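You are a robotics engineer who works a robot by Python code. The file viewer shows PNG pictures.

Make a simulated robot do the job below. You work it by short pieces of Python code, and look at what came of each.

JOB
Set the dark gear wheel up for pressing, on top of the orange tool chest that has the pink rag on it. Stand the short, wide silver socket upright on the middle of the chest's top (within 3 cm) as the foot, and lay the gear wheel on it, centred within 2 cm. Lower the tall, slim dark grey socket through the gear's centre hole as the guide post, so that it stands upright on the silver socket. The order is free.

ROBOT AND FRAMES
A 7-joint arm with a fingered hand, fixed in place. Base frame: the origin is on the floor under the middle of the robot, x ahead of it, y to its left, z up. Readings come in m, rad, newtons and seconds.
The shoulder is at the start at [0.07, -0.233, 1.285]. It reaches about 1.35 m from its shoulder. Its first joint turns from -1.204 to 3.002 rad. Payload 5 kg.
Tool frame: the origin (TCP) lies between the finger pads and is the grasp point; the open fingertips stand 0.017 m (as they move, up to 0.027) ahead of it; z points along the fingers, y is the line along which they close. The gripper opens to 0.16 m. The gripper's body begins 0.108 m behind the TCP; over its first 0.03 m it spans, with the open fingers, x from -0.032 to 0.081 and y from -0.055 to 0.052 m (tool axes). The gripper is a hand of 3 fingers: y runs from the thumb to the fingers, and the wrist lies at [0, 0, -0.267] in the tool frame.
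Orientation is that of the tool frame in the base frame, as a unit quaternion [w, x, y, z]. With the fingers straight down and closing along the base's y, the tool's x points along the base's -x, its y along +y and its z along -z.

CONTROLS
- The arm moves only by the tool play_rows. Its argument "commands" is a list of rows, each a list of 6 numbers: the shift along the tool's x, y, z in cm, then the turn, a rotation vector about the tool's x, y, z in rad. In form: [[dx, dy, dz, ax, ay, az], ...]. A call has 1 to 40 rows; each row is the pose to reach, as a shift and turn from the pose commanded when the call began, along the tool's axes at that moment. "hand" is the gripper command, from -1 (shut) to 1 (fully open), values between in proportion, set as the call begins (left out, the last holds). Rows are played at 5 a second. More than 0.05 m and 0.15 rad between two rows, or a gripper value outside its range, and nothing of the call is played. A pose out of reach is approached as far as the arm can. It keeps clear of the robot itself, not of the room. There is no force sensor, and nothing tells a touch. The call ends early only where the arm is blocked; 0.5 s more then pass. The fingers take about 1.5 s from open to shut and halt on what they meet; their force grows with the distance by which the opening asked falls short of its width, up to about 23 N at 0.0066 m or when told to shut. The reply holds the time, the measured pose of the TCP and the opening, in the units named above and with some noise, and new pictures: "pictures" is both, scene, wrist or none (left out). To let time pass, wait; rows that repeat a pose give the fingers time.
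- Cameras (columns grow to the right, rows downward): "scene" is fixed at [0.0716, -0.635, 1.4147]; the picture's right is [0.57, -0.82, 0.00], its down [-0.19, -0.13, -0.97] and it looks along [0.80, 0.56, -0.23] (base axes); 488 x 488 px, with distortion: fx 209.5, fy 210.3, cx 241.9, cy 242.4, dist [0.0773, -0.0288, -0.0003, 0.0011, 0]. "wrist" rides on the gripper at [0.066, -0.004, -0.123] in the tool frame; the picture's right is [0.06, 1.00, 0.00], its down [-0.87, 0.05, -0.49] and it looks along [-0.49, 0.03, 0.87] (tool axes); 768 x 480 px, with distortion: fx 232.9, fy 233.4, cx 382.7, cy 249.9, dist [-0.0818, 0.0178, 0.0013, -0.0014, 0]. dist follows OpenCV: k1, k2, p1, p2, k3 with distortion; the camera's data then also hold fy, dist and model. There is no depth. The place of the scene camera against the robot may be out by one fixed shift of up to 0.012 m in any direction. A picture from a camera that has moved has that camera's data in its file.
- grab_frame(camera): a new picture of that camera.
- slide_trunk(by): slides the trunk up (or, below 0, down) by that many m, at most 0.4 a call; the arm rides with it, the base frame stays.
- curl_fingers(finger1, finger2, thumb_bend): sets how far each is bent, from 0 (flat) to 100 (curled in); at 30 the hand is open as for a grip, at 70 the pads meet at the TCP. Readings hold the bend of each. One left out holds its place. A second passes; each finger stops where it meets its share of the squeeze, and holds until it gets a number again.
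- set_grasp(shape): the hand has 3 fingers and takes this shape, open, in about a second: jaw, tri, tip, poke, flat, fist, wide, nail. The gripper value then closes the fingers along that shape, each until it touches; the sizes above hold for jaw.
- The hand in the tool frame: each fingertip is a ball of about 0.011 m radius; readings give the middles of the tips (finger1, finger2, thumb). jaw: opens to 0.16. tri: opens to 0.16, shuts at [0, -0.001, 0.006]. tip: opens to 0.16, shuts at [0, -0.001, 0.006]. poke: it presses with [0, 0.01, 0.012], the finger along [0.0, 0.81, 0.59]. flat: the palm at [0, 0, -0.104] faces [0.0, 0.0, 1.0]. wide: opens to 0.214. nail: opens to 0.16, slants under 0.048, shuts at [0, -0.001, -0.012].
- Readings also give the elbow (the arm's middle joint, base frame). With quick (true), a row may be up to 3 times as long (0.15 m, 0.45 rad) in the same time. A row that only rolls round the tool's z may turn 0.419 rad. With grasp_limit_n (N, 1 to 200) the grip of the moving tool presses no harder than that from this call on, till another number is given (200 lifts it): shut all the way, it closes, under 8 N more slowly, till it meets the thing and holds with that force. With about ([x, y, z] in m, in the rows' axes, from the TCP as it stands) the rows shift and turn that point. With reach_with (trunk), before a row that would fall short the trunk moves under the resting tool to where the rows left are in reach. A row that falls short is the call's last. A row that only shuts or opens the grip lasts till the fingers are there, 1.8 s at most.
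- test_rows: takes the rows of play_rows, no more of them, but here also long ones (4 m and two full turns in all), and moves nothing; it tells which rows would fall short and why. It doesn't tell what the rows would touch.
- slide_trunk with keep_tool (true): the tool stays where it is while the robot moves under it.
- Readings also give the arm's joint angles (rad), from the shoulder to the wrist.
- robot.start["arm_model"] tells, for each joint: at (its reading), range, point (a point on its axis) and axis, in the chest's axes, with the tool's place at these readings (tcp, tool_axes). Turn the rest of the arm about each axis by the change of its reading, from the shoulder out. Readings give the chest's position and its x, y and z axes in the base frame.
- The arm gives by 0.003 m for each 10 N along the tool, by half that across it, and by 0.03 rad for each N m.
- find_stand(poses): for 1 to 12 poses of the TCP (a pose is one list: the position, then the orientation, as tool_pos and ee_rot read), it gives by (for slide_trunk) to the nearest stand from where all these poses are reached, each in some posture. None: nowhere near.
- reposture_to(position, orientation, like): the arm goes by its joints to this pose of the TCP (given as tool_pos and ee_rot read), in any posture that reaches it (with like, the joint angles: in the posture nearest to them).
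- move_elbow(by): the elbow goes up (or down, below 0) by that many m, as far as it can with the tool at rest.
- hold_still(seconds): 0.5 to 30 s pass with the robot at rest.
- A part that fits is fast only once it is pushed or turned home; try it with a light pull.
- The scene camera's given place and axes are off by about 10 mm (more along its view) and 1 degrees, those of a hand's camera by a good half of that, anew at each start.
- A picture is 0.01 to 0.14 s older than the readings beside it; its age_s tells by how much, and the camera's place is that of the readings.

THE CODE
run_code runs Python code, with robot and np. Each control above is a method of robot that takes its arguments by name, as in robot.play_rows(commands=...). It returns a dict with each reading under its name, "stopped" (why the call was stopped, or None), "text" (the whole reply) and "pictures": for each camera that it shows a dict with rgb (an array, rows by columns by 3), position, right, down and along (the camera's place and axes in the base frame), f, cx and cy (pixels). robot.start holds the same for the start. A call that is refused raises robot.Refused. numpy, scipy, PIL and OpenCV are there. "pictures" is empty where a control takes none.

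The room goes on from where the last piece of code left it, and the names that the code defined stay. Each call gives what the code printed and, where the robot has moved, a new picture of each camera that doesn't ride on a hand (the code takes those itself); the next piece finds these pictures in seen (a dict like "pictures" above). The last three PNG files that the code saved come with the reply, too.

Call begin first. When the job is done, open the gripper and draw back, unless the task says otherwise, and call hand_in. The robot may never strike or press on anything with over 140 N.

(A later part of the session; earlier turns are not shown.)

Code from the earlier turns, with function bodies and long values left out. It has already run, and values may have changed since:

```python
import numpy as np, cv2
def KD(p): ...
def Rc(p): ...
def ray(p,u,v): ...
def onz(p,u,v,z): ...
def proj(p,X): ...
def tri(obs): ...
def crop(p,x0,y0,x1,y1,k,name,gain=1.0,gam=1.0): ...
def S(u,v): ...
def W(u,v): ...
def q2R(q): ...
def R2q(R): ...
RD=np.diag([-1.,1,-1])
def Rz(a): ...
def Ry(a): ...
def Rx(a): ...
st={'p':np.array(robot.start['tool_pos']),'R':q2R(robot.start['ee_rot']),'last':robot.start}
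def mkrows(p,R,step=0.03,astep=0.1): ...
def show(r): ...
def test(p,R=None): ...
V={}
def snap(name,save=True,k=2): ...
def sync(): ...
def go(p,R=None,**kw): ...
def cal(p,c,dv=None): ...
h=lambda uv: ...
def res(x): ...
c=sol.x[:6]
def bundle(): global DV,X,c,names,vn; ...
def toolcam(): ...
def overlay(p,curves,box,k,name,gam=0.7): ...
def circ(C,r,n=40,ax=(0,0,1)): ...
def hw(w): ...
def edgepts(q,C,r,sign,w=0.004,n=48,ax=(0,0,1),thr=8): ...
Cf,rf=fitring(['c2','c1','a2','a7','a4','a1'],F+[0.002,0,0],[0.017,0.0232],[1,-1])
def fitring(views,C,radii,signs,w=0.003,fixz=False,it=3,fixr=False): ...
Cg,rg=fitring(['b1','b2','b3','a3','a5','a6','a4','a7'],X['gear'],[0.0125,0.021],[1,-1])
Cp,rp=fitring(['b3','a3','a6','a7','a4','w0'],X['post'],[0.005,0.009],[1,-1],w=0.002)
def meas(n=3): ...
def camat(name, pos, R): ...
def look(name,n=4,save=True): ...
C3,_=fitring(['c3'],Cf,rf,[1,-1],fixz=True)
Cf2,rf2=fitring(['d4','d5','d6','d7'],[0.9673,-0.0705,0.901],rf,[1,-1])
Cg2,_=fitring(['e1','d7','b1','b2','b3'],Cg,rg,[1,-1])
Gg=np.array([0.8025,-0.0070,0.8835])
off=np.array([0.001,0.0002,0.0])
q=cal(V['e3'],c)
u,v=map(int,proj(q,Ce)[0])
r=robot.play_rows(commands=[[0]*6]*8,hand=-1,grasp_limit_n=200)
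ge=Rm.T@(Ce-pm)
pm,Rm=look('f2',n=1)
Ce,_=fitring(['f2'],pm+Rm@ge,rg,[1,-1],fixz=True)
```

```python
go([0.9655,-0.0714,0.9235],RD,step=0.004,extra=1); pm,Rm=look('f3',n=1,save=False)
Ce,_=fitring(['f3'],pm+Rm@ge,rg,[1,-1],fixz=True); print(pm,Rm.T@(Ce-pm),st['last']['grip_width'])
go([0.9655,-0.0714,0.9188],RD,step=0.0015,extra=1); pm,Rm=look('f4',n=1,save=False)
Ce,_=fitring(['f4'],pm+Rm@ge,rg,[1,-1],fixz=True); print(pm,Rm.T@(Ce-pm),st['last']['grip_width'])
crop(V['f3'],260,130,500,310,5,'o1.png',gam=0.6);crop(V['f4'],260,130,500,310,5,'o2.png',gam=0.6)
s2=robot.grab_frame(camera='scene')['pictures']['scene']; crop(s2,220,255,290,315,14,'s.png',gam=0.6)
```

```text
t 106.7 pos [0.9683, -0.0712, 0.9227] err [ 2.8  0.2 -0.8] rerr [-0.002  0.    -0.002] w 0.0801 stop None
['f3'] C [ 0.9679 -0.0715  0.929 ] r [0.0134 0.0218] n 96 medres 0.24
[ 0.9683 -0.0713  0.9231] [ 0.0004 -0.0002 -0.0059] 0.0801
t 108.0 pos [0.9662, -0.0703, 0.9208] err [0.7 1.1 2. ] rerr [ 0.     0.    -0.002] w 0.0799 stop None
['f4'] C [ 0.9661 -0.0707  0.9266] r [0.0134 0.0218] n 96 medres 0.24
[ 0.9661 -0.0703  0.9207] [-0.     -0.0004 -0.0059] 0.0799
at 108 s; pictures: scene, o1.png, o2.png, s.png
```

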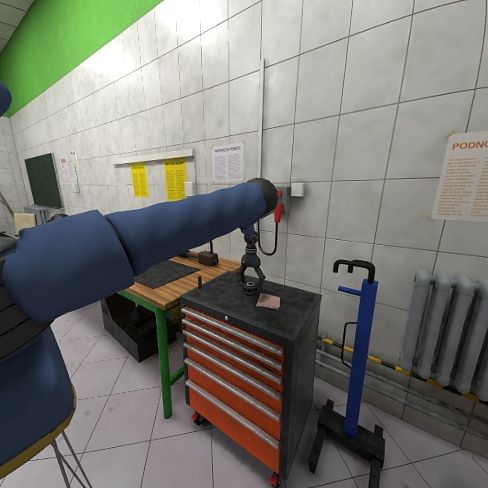

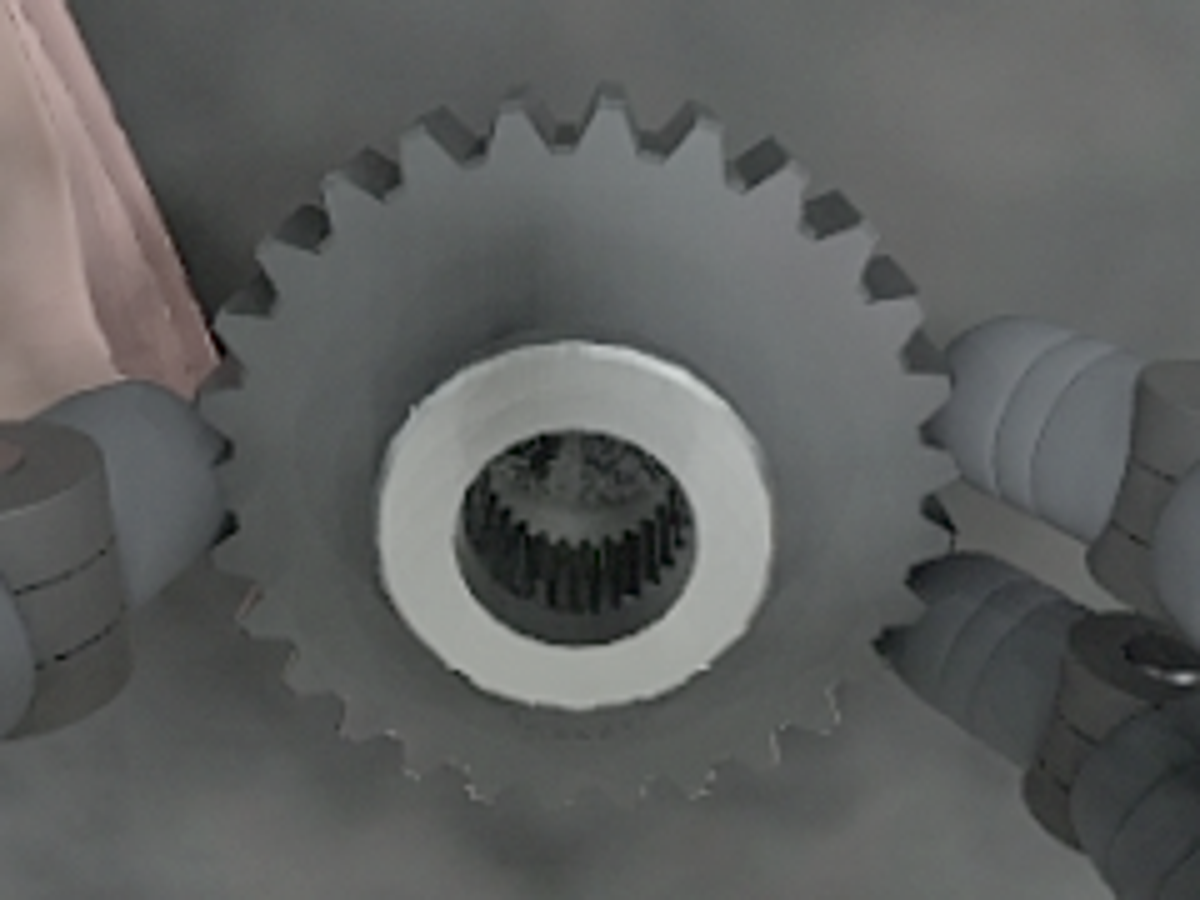

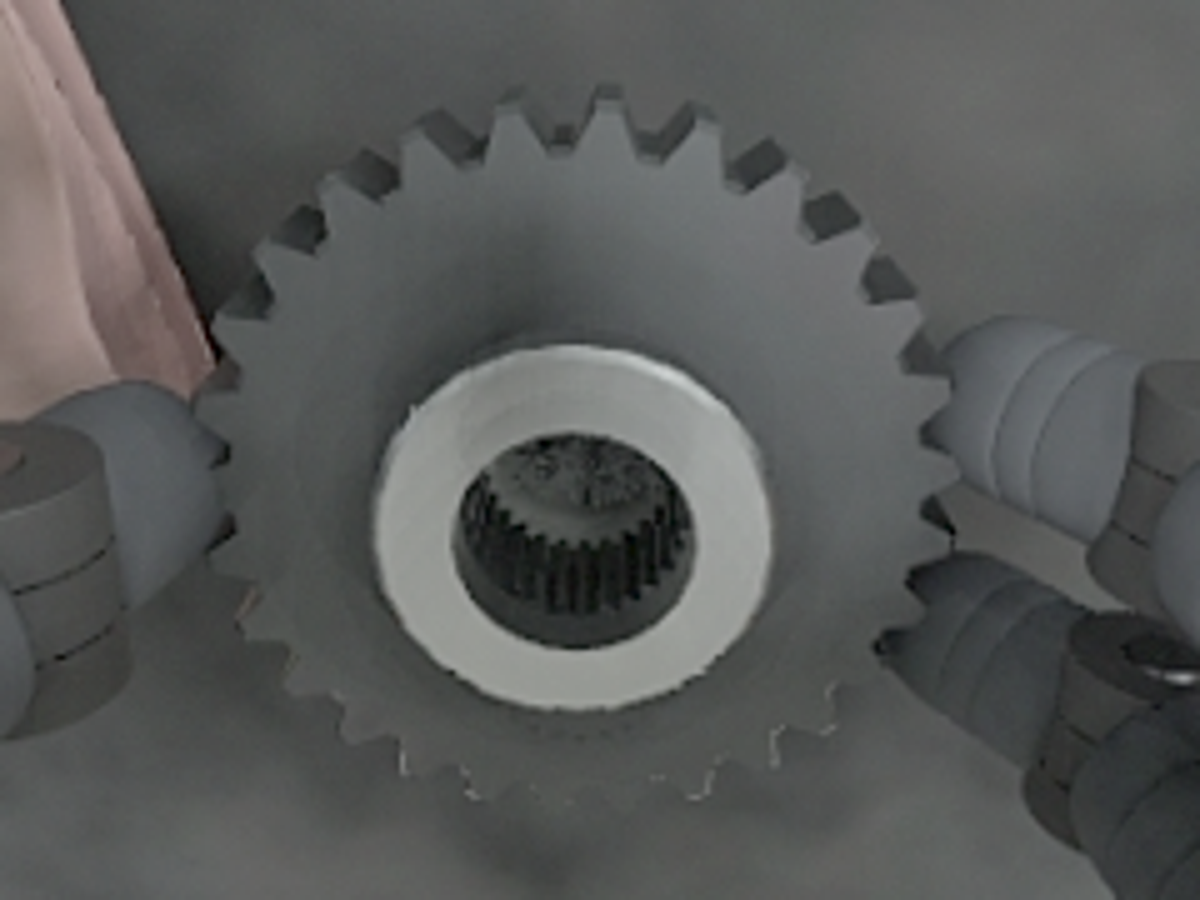

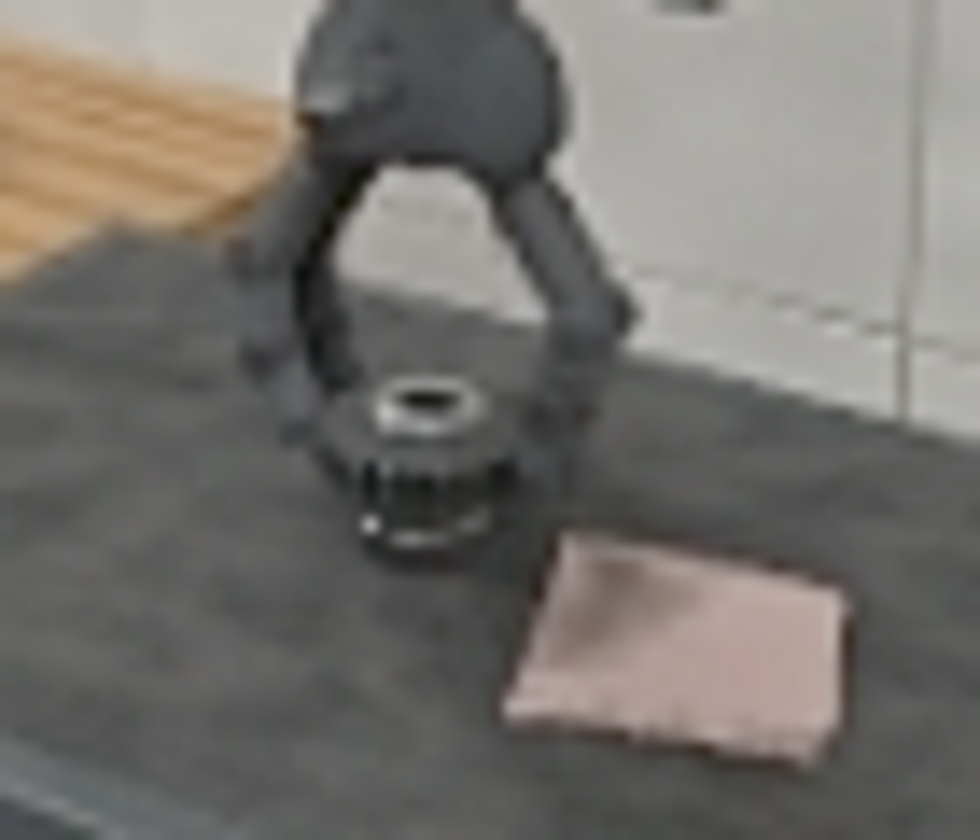

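```python
r=robot.play_rows(commands=[[0]*6]*5,hand=hw(0.095)); print(r['tool_pos'],r['grip_width'])
r=robot.play_rows(commands=[[0]*6]*3,hand=hw(0.12)); print(r['tool_pos'],r['grip_width'])
Cg3=np.array([0.967,-0.0714,0.9262])
pm,Rm=look('g1',n=1,save=False); fitring(['g1'],Cg3,rg,[1,-1],fixz=True)
go([0.9655,-0.0714,0.975],RD,step=0.01,extra=1); look('g2',n=1,save=False)
go([1.015,-0.0714,0.985],RD,extra=2); look('g3',n=1)
go([0.90,-0.04,0.97],Ry(-35)@RD,extra=2); look('g4',n=1)
Cg3,_=fitring(['g1','g2','g3','g4'],Cg3,rg,[1,-1])
for v in ['g1','g2','g3','g4']: fitring([v],Cg3,rg,[1,-1],fixz=True)
crop(V['g3'],330,80,430,180,10,'o1.png',gam=0.6)
```

```text
[0.9663, -0.0715, 0.9182] 0.0935
[0.9663, -0.0715, 0.9182] 0.1142
['g1'] C [ 0.9672 -0.0717  0.9262] r [0.0135 0.0219] n 96 medres 0.25
t 117.8 pos [0.9674, -0.0717, 0.9751] err [ 1.9 -0.3  0.1] rerr [ 0.     0.    -0.002] w 0.1142 stop None
t 119.3 pos [1.0175, -0.0722, 0.9842] err [ 2.5 -0.8 -0.8] rerr [ 0.     0.    -0.002] w 0.1142 stop None
t 123.4 pos [0.9024, -0.0406, 0.969] err [ 2.4 -0.6 -1. ] rerr [ 0.001  0.002 -0.004] w 0.1142 stop None
['g1', 'g2', 'g3', 'g4'] C [ 0.9671 -0.0718  0.9267] r [0.0135 0.0218] n 382 medres 0.4
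['g1'] C [ 0.9669 -0.0717  0.9267] r [0.0135 0.0218] n 96 medres 0.26
['g2'] C [ 0.9682 -0.0716  0.9267] r [0.0134 0.0221] n 96 medres 0.19
['g3'] C [ 0.967  -0.0719  0.9267] r [0.0134 0.0216] n 96 medres 0.18
['g4'] C [ 0.969  -0.072   0.9267] r [0.0135 0.0226] n 96 medres 0.31
at 124 s; pictures: scene, g3.png, g4.png, o1.png
```

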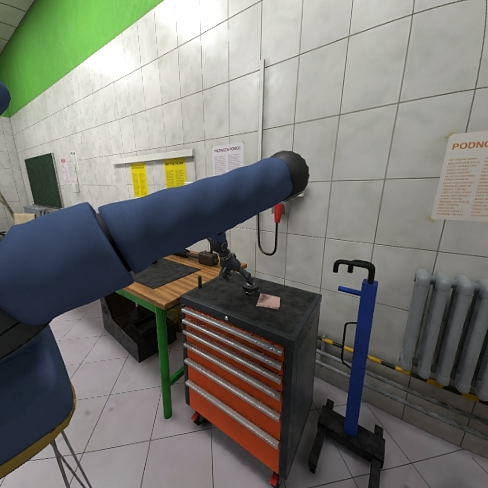

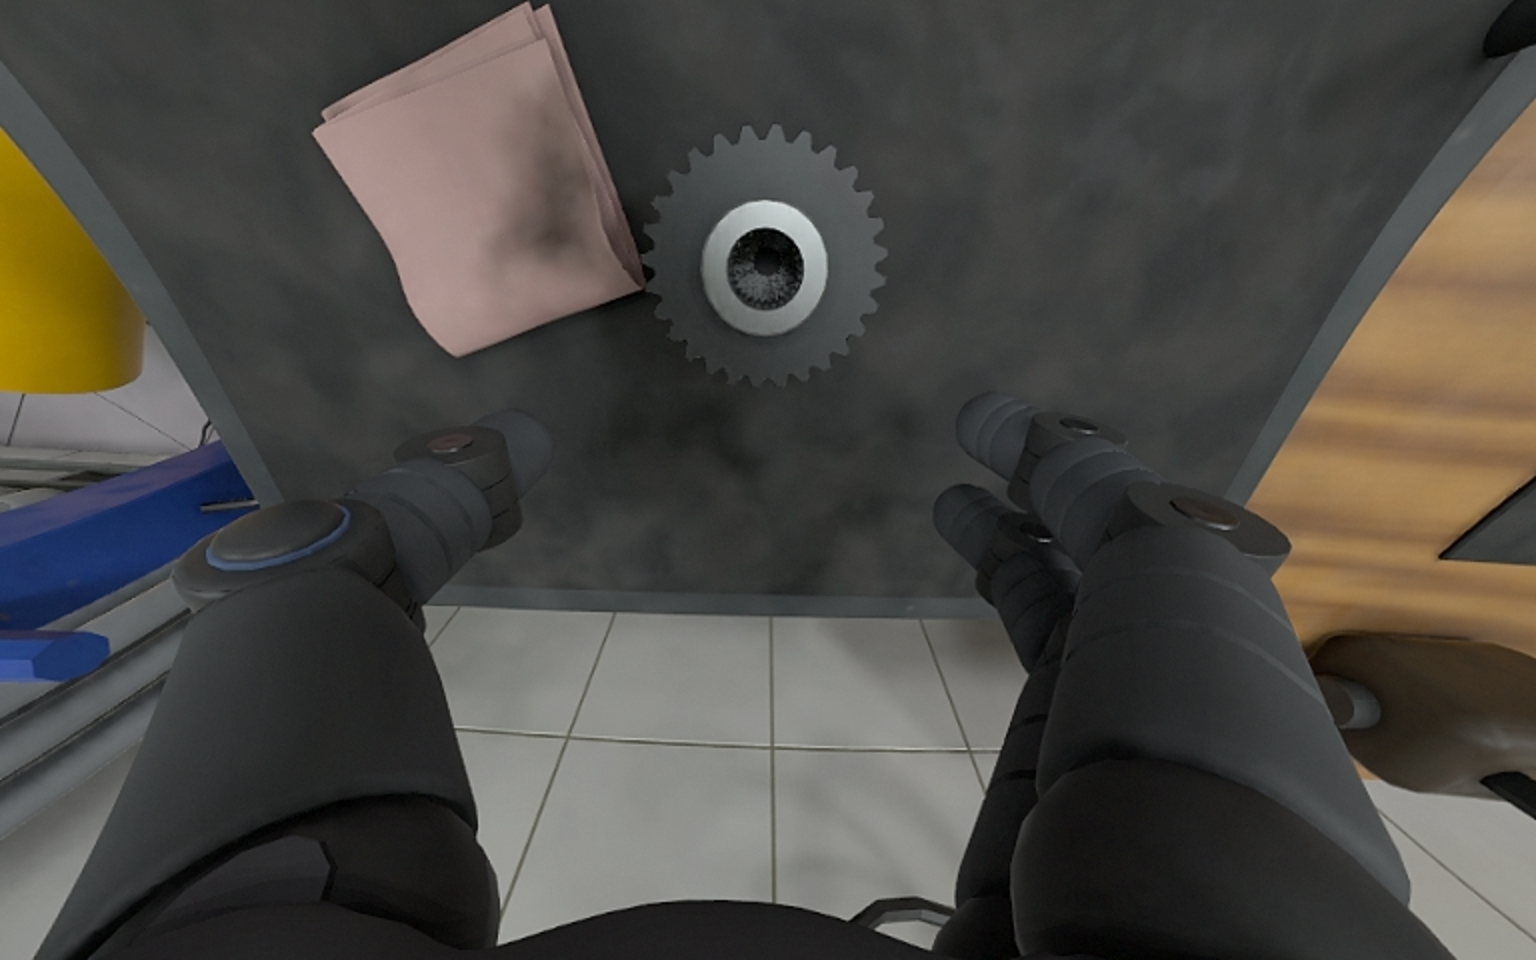

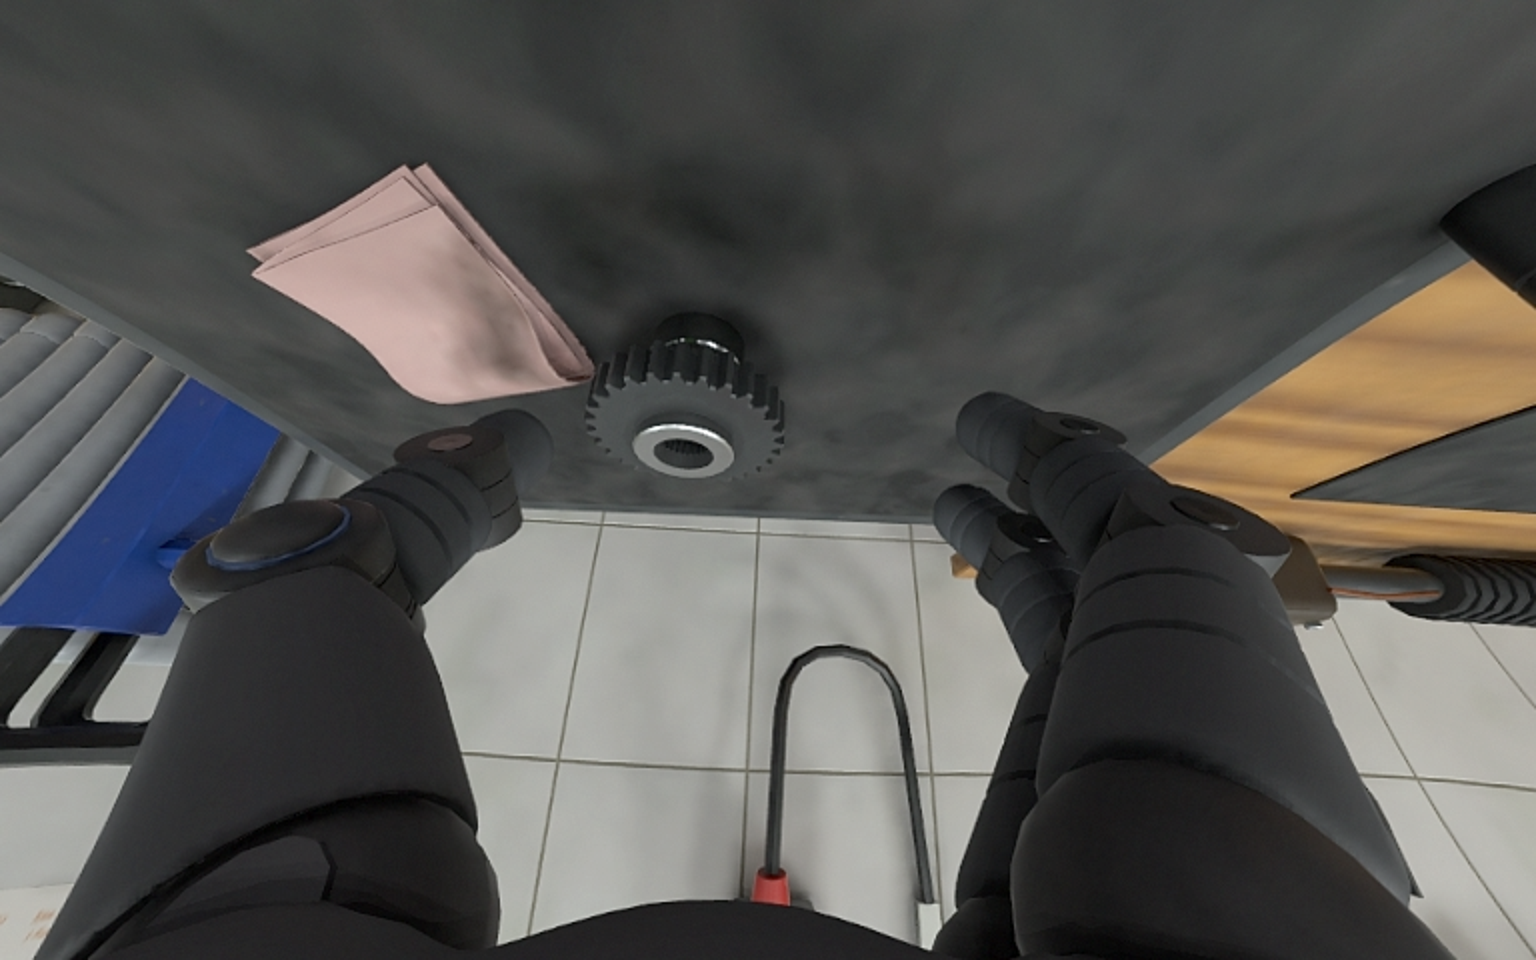

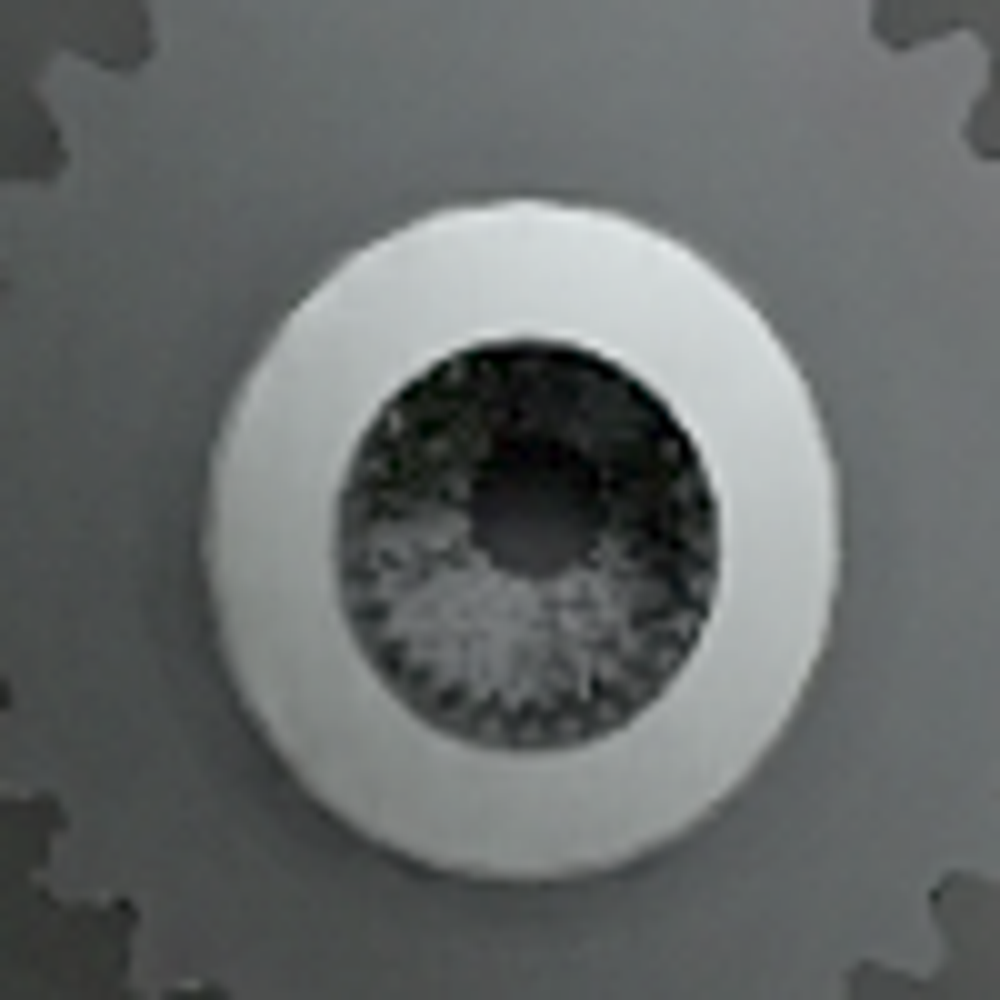

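```python
q=cal(V['c3'],c); u,v=map(int,proj(q,C3)[0])
overlay(q,[proj(q,circ(C3,0.0175))]+[proj(q,circ([C3[0],C3[1],z],0.0175,60)) for z in (0.880,0.885)],(u-55,v-75,u+55,v+35),9,'o1.png',gam=0.55)
go([0.89,0.0,1.02],RD,hand=hw(0.06))
go([0.83,0.2102,1.0],RD,extra=2); look('h1',n=1,save=False)
go([0.8607,0.2102,0.975],RD,step=0.012,extra=2); pm,Rm=look('h2',n=1)
Cp2,rp2=fitring(['h1','h2','b3','a3','a6','a7'],Cp,rp,[1,-1],w=0.002)
for v in ['h1','h2']: fitring([v],Cp2,rp,[1,-1],w=0.002,fixz=True)
print(st['last']['text'])
q=cal(V['h2'],c); u,v=map(int,proj(q,Cp2)[0])
overlay(q,[proj(q,circ(Cp2,r_,20)) for r_ in rp2]+[proj(q,circ([Cp2[0],Cp2[1],z],0.01,20)) for z in (0.865,)],(u-50,v-70,u+50,v+30),10,'o2.png',gam=0.55)
```

```text
t 125.6 pos [0.8907, -0.0007, 1.0201] err [ 0.7 -0.7  0.1] rerr [0.004 0.004 0.002] w 0.0567 stop None
t 127.9 pos [0.8328, 0.2102, 0.999] err [ 2.8  0.  -1. ] rerr [0.002 0.002 0.002] w 0.0604 stop None
t 129.4 pos [0.864, 0.2103, 0.9746] err [ 3.3  0.1 -0.4] rerr [0.002 0.002 0.002] w 0.0604 stop None
['h1', 'h2', 'b3', 'a3', 'a6', 'a7'] C [0.8626 0.2136 0.9359] r [0.0053 0.0095] n 464 medres 0.3
['h1'] C [0.8623 0.2135 0.9359] r [0.0053 0.0094] n 72 medres 0.12
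['h2'] C [0.863  0.2143 0.9359] r [0.0053 0.0095] n 77 medres 0.14
clock: 129.7
tool_pos: [0.864, 0.2103, 0.9748]
ee_rot: [-0.001, -0.001, 1.0, 0.001]
grip_width: 0.0604
shape: jaw
bend: [55.0, 55.0, 55.0]
fingertips: [[0.0148, 0.0411, 0.0063], [-0.015, 0.0401, 0.0066], [0.0002, -0.0416, 0.005]]
joint angles: [1.869, -0.12, -2.018, 1.129, -1.251, 0.466, 1.26]
elbow: [0.6011, -0.131, 1.4328]
joints allow a turn about the tool's z of: [1.745, -4.712]
trunk travel left (down, up): [-0.675, 0.265]
chest position: [0.0078, -0.0004, 1.284]
chest axes: [[1.0, 0.0, -0.0054], [0.0, 1.0, 0.0007], [0.0054, -0.0007, 1.0]]
at 130 s; pictures: scene, o1.png, h2.png, o2.png
```

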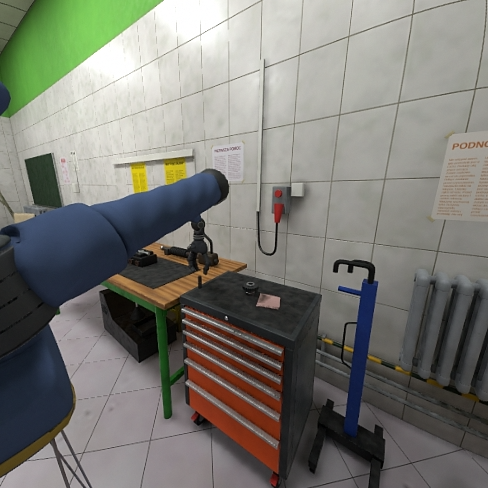

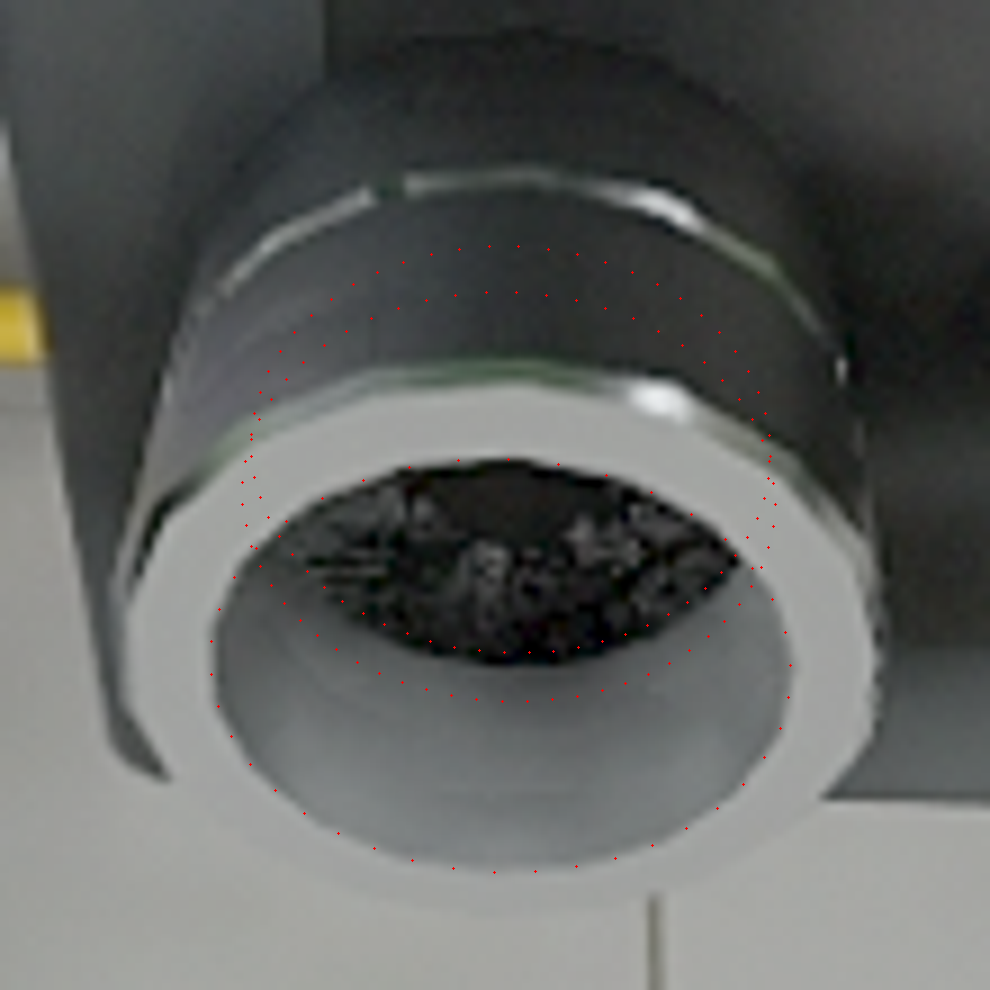

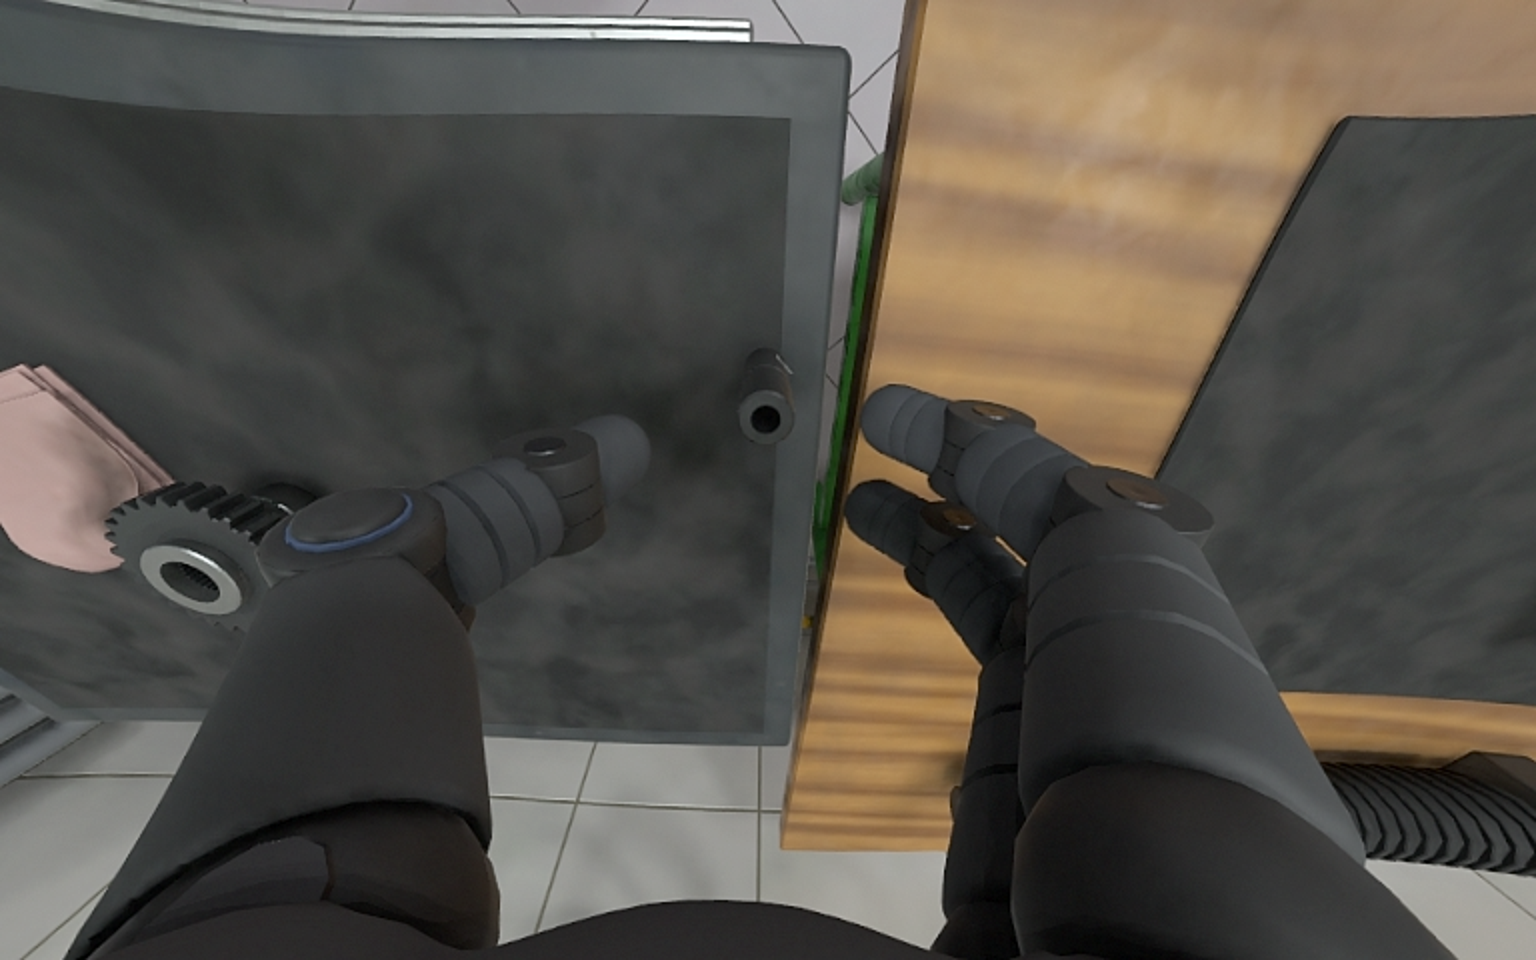

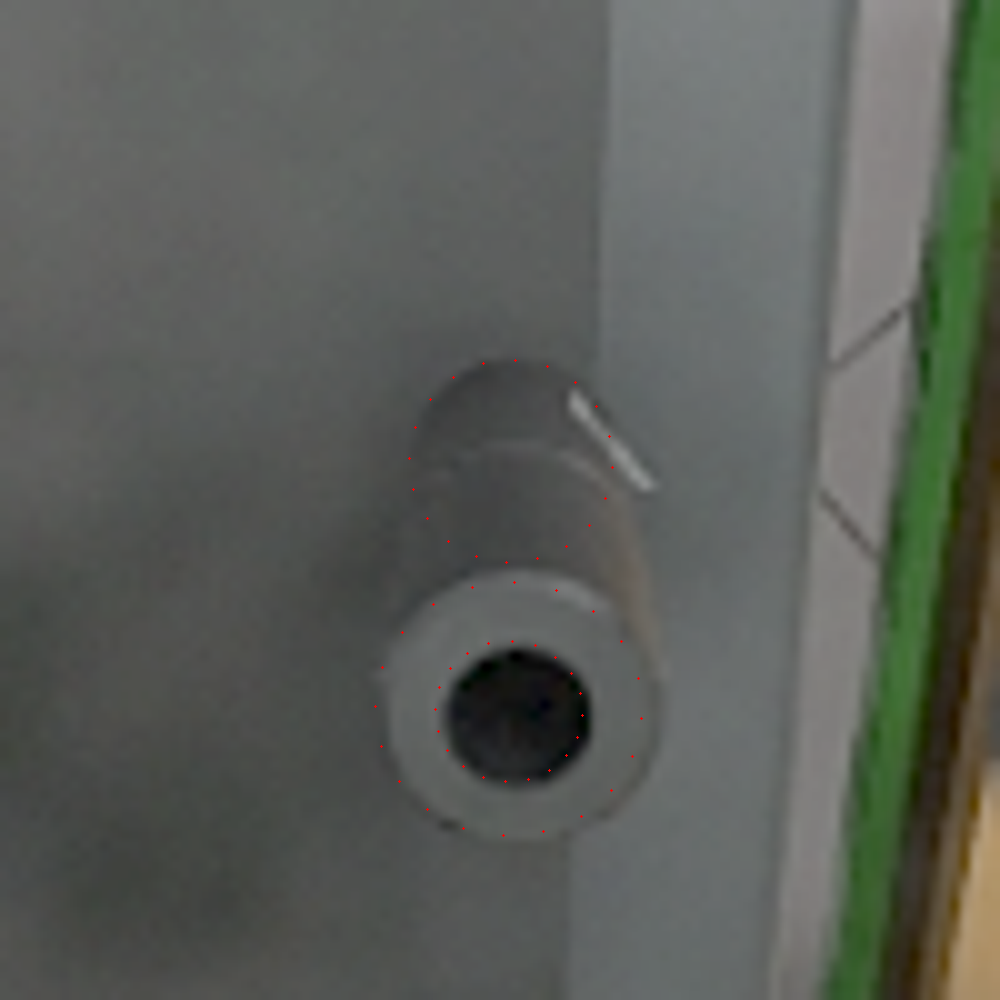

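```python
go([0.8600,0.2110,0.9325],RD,step=0.008,extra=2); pm,Rm=look('h3',n=1)
Ch,_=fitring(['h3'],Cp2+[0,0,0.0006],rp,[1,-1],w=0.002,fixz=True); print(pm,Rm.T@(Ch-pm))
q=cal(V['h3'],c); u,v=map(int,proj(q,Ch)[0])
overlay(q,[proj(q,circ(Ch,r_,20)) for r_ in rp2]+[proj(q,circ([Ch[0],Ch[1],z],0.01,20)) for z in (0.865,)],(u-70,v-80,u+70,v+40),9,'o2.png',gam=0.55)
```

```text
t 131.4 pos [0.8637, 0.2104, 0.9309] err [ 3.7 -0.6 -1.6] rerr [0.002 0.002 0.002] w 0.0604 stop None
['h3'] C [0.863  0.2133 0.9365] r [0.0053 0.0095] n 85 medres 0.16
[0.8636 0.2104 0.931 ] [ 0.0006  0.0029 -0.0055]
at 132 s; pictures: scene, h3.png, o2.png
```

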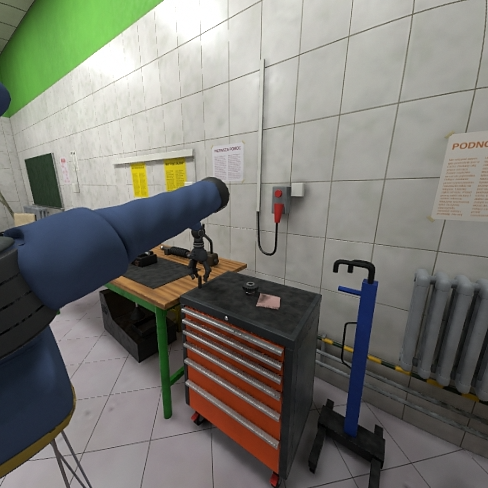

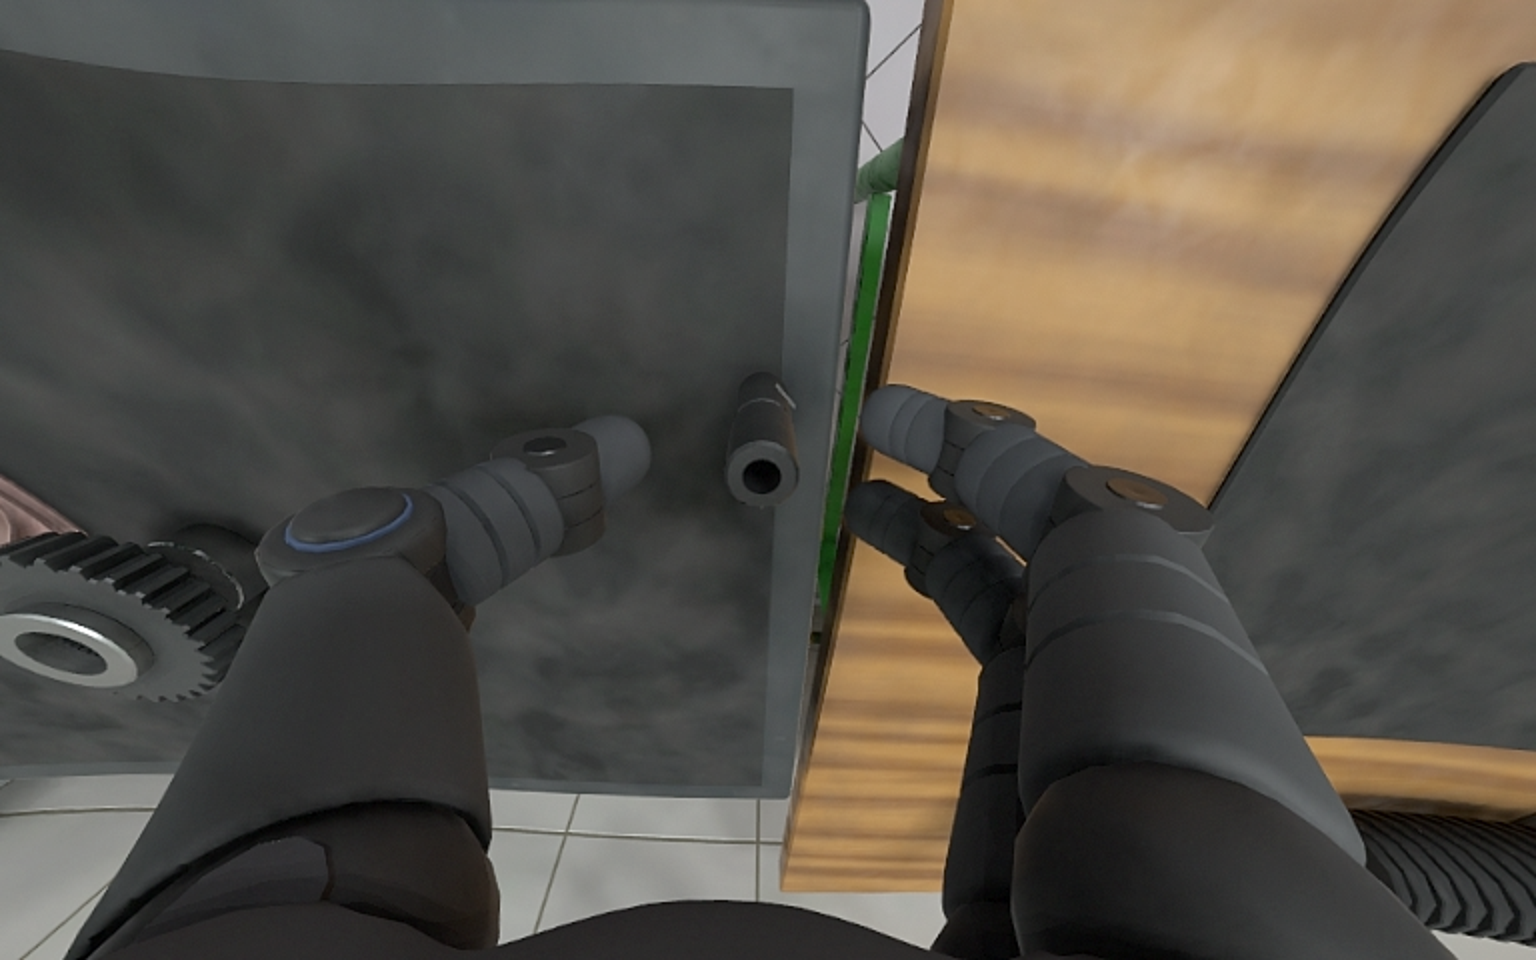

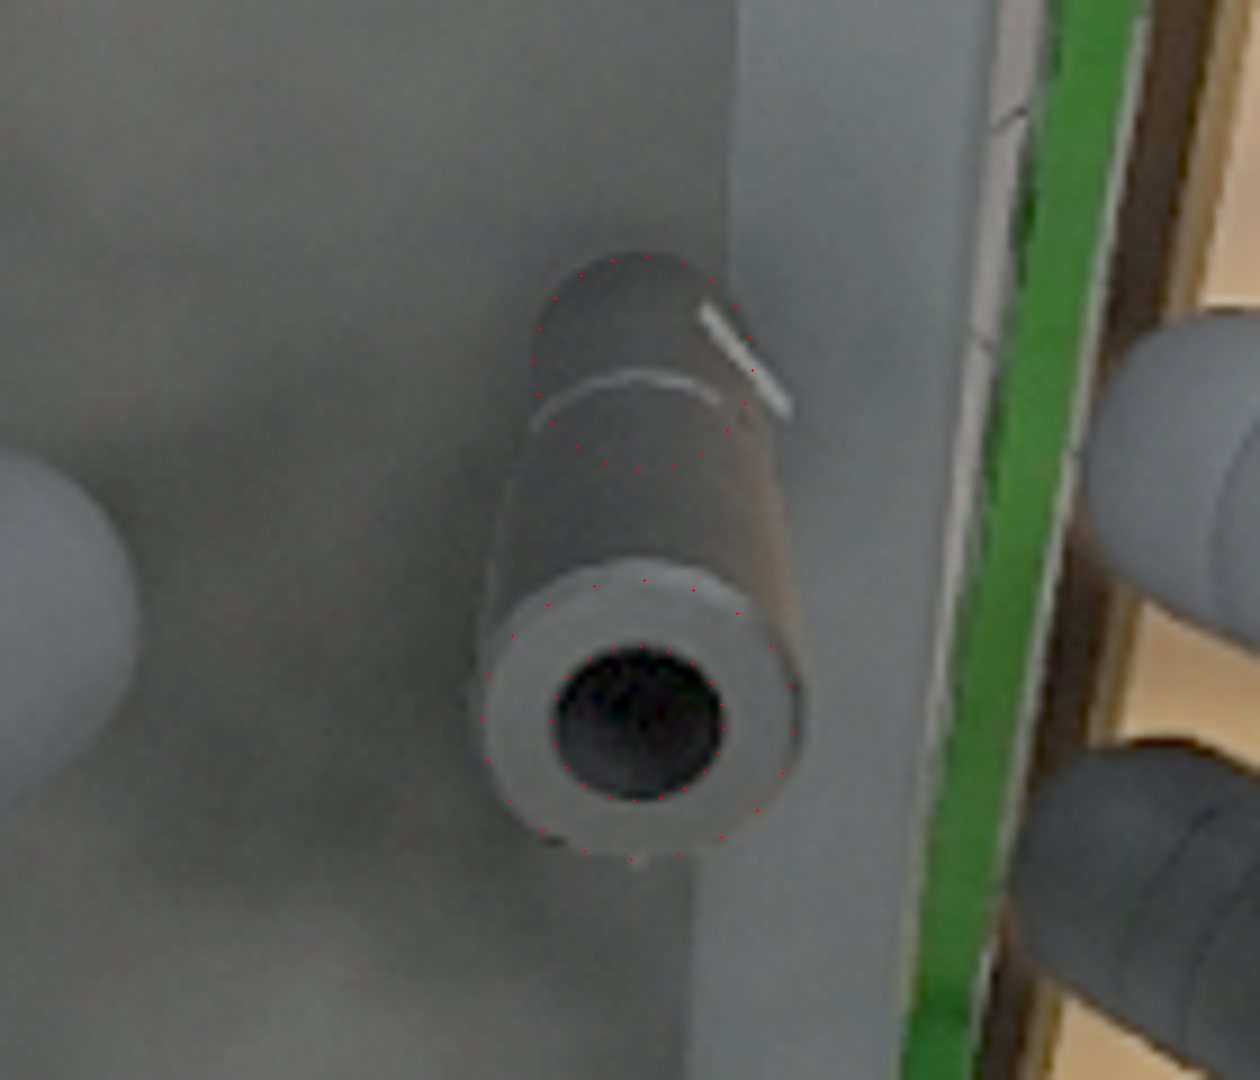

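```python
go(st['p']+[-0.0004,0.0003,0.0006],extra=1)
r=robot.play_rows(commands=[[0]*6]*4,hand=hw(0.032)); print(r['grip_width'],r['fingertips'])
pm,Rm=look('h4',n=1,save=False)
Ch,_=fitring(['h4'],Ch,rp,[1,-1],w=0.002,fixz=True); print(pm,Rm.T@(Ch-pm))
r=robot.play_rows(commands=[[0]*6]*8,hand=-1,grasp_limit_n=5); print(r['grip_width'],r['fingertips'])
pm,Rm=look('h5',n=1,save=False)
Ch5,_=fitring(['h5'],Ch,rp,[1,-1],w=0.002,fixz=True); print(pm,Rm.T@(Ch5-pm),st['last']['grip_width'],st['last']['fingertips'])
crop(V['h4'],310,160,450,280,9,'o1.png',gam=0.55);crop(V['h5'],310,160,450,280,9,'o2.png',gam=0.55)
```

```text
t 132.2 pos [0.8642, 0.2106, 0.9326] err [ 4.6 -0.7 -0.5] rerr [0.002 0.002 0.002] w 0.0604 stop None
0.0315 [[0.0142, 0.0254, 0.0072], [-0.015, 0.0262, 0.0057], [-0.0003, -0.0281, 0.0052]]
['h4'] C [0.8634 0.2131 0.9365] r [0.0054 0.0095] n 81 medres 0.15
[0.8643 0.2105 0.9326] [ 0.0009  0.0026 -0.0039]
0.0085 [[0.0152, 0.0164, 0.0069], [-0.0155, 0.0135, 0.0063], [0.0002, -0.0159, 0.005]]
['h5'] C [0.8634 0.2143 0.9365] r [0.0054 0.0095] n 93 medres 0.17
[0.8643 0.2105 0.9325] [ 0.0009  0.0038 -0.004 ] 0.0085 [[0.0152, 0.0164, 0.0069], [-0.0155, 0.0135, 0.0063], [0.0002, -0.0159, 0.005]]
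at 137 s; pictures: scene, o1.png, o2.png
```

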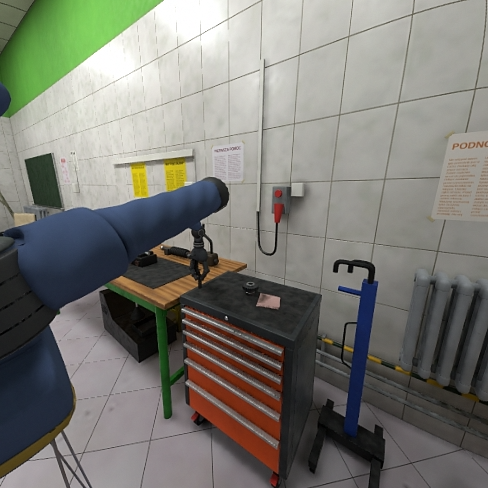

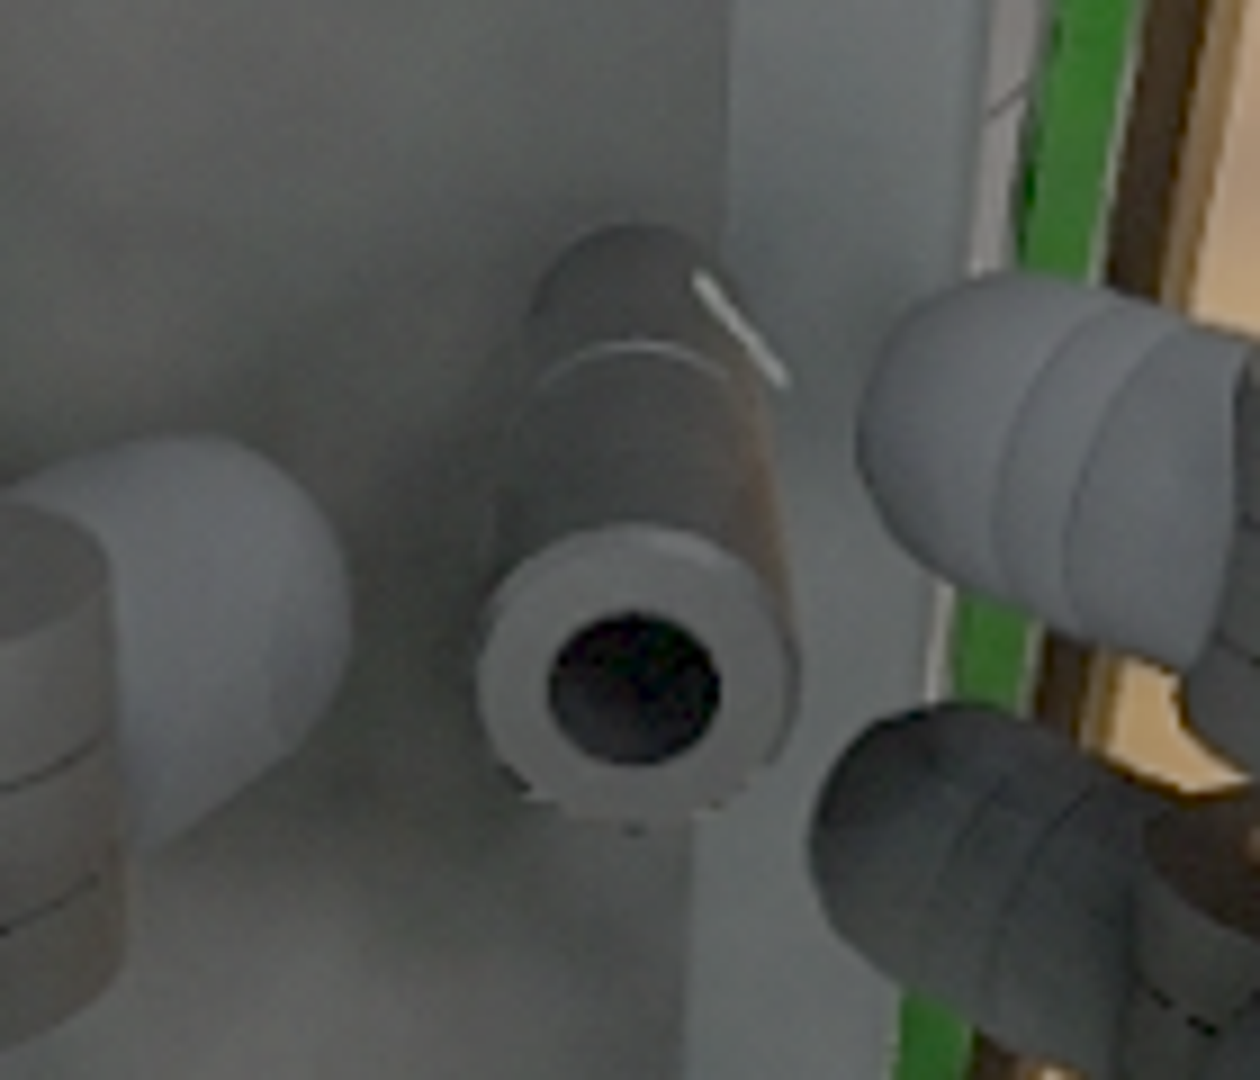

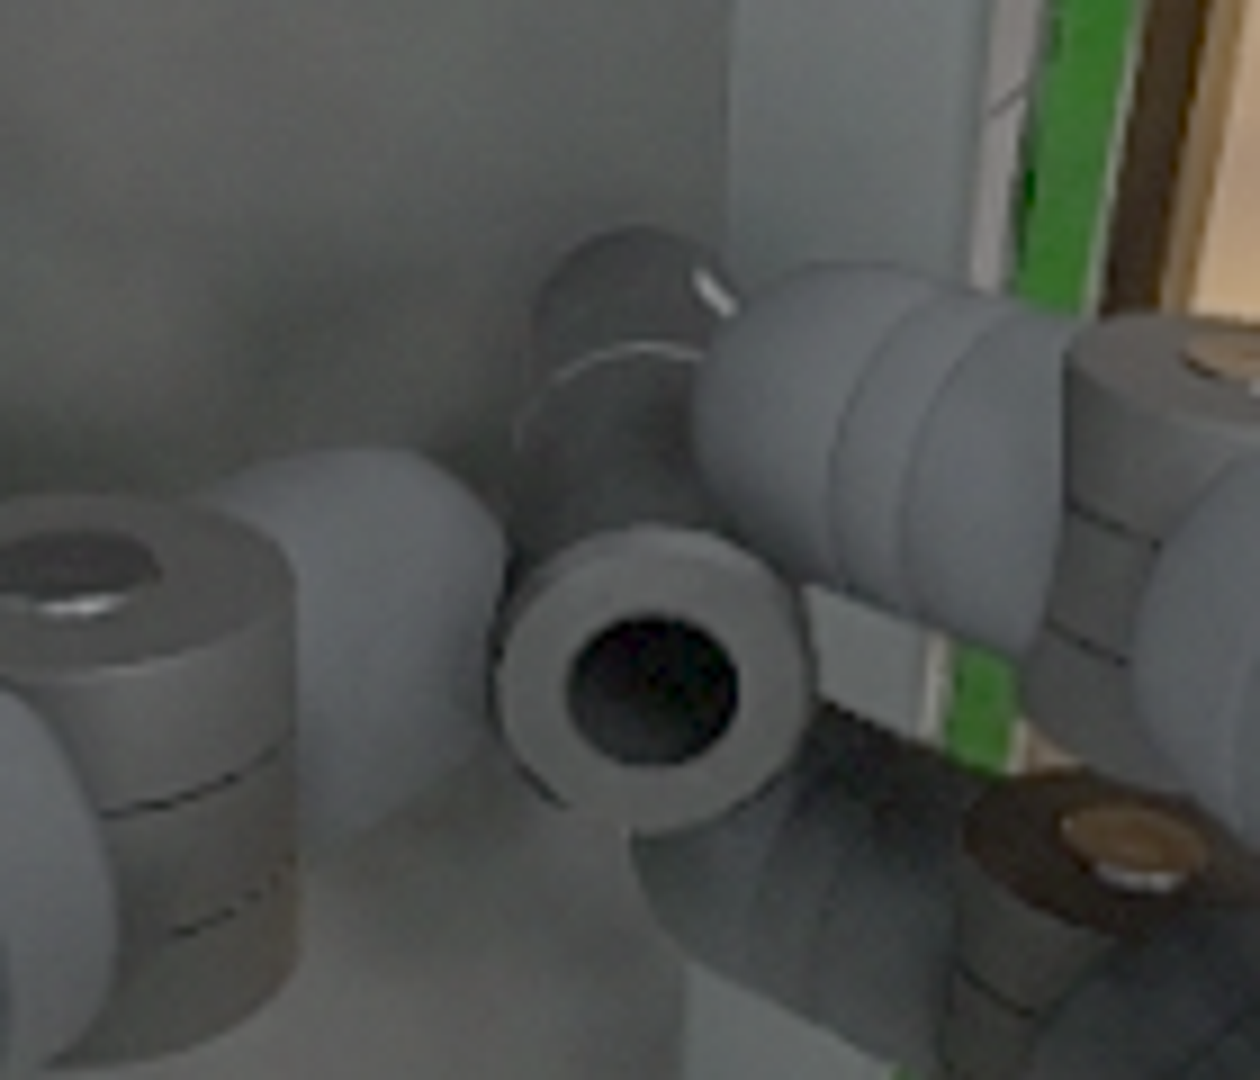

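```python
r=robot.play_rows(commands=[[0]*6]*4,hand=-1,grasp_limit_n=8); print(r['grip_width'],r['fingertips'])
pm,Rm=look('h6',n=1,save=False)
Ch6,_=fitring(['h6'],Ch5,rp,[1,-1],w=0.002,fixz=True); pt=Rm.T@(Ch6-pm); print(pm,pt)
go(st['p']+[0,0,0.012],step=0.004,extra=2)
pm,Rm=look('h7',n=1,save=False)
Ch7,_=fitring(['h7'],pm+Rm@pt,rp,[1,-1],w=0.002,fixz=True); print(pm,Rm.T@(Ch7-pm),st['last']['grip_width'],st['last']['fingertips'])
crop(V['h6'],310,160,450,280,9,'o1.png',gam=0.55);crop(V['h7'],310,160,450,280,9,'o2.png',gam=0.55)
```

```text
0.0078 [[0.0152, 0.0164, 0.0069], [-0.0152, 0.0126, 0.0063], [0.0002, -0.0159, 0.005]]
['h6'] C [0.8634 0.2147 0.9365] r [0.0054 0.0095] n 93 medres 0.17
[0.8643 0.2106 0.9325] [ 0.0009  0.0042 -0.004 ]
t 139.9 pos [0.8626, 0.2116, 0.9431] err [ 3.   0.3 -2. ] rerr [0.002 0.002 0.002] w 0.0077 stop None
['h7'] C [0.8616 0.216  0.9471] r [0.0054 0.0095] n 92 medres 0.17
[0.8626 0.2117 0.9431] [ 0.0009  0.0043 -0.004 ] 0.0077 [[0.0152, 0.0164, 0.0069], [-0.0152, 0.0126, 0.0063], [0.0002, -0.0159, 0.005]]
at 140 s; pictures: scene, o1.png, o2.png
```

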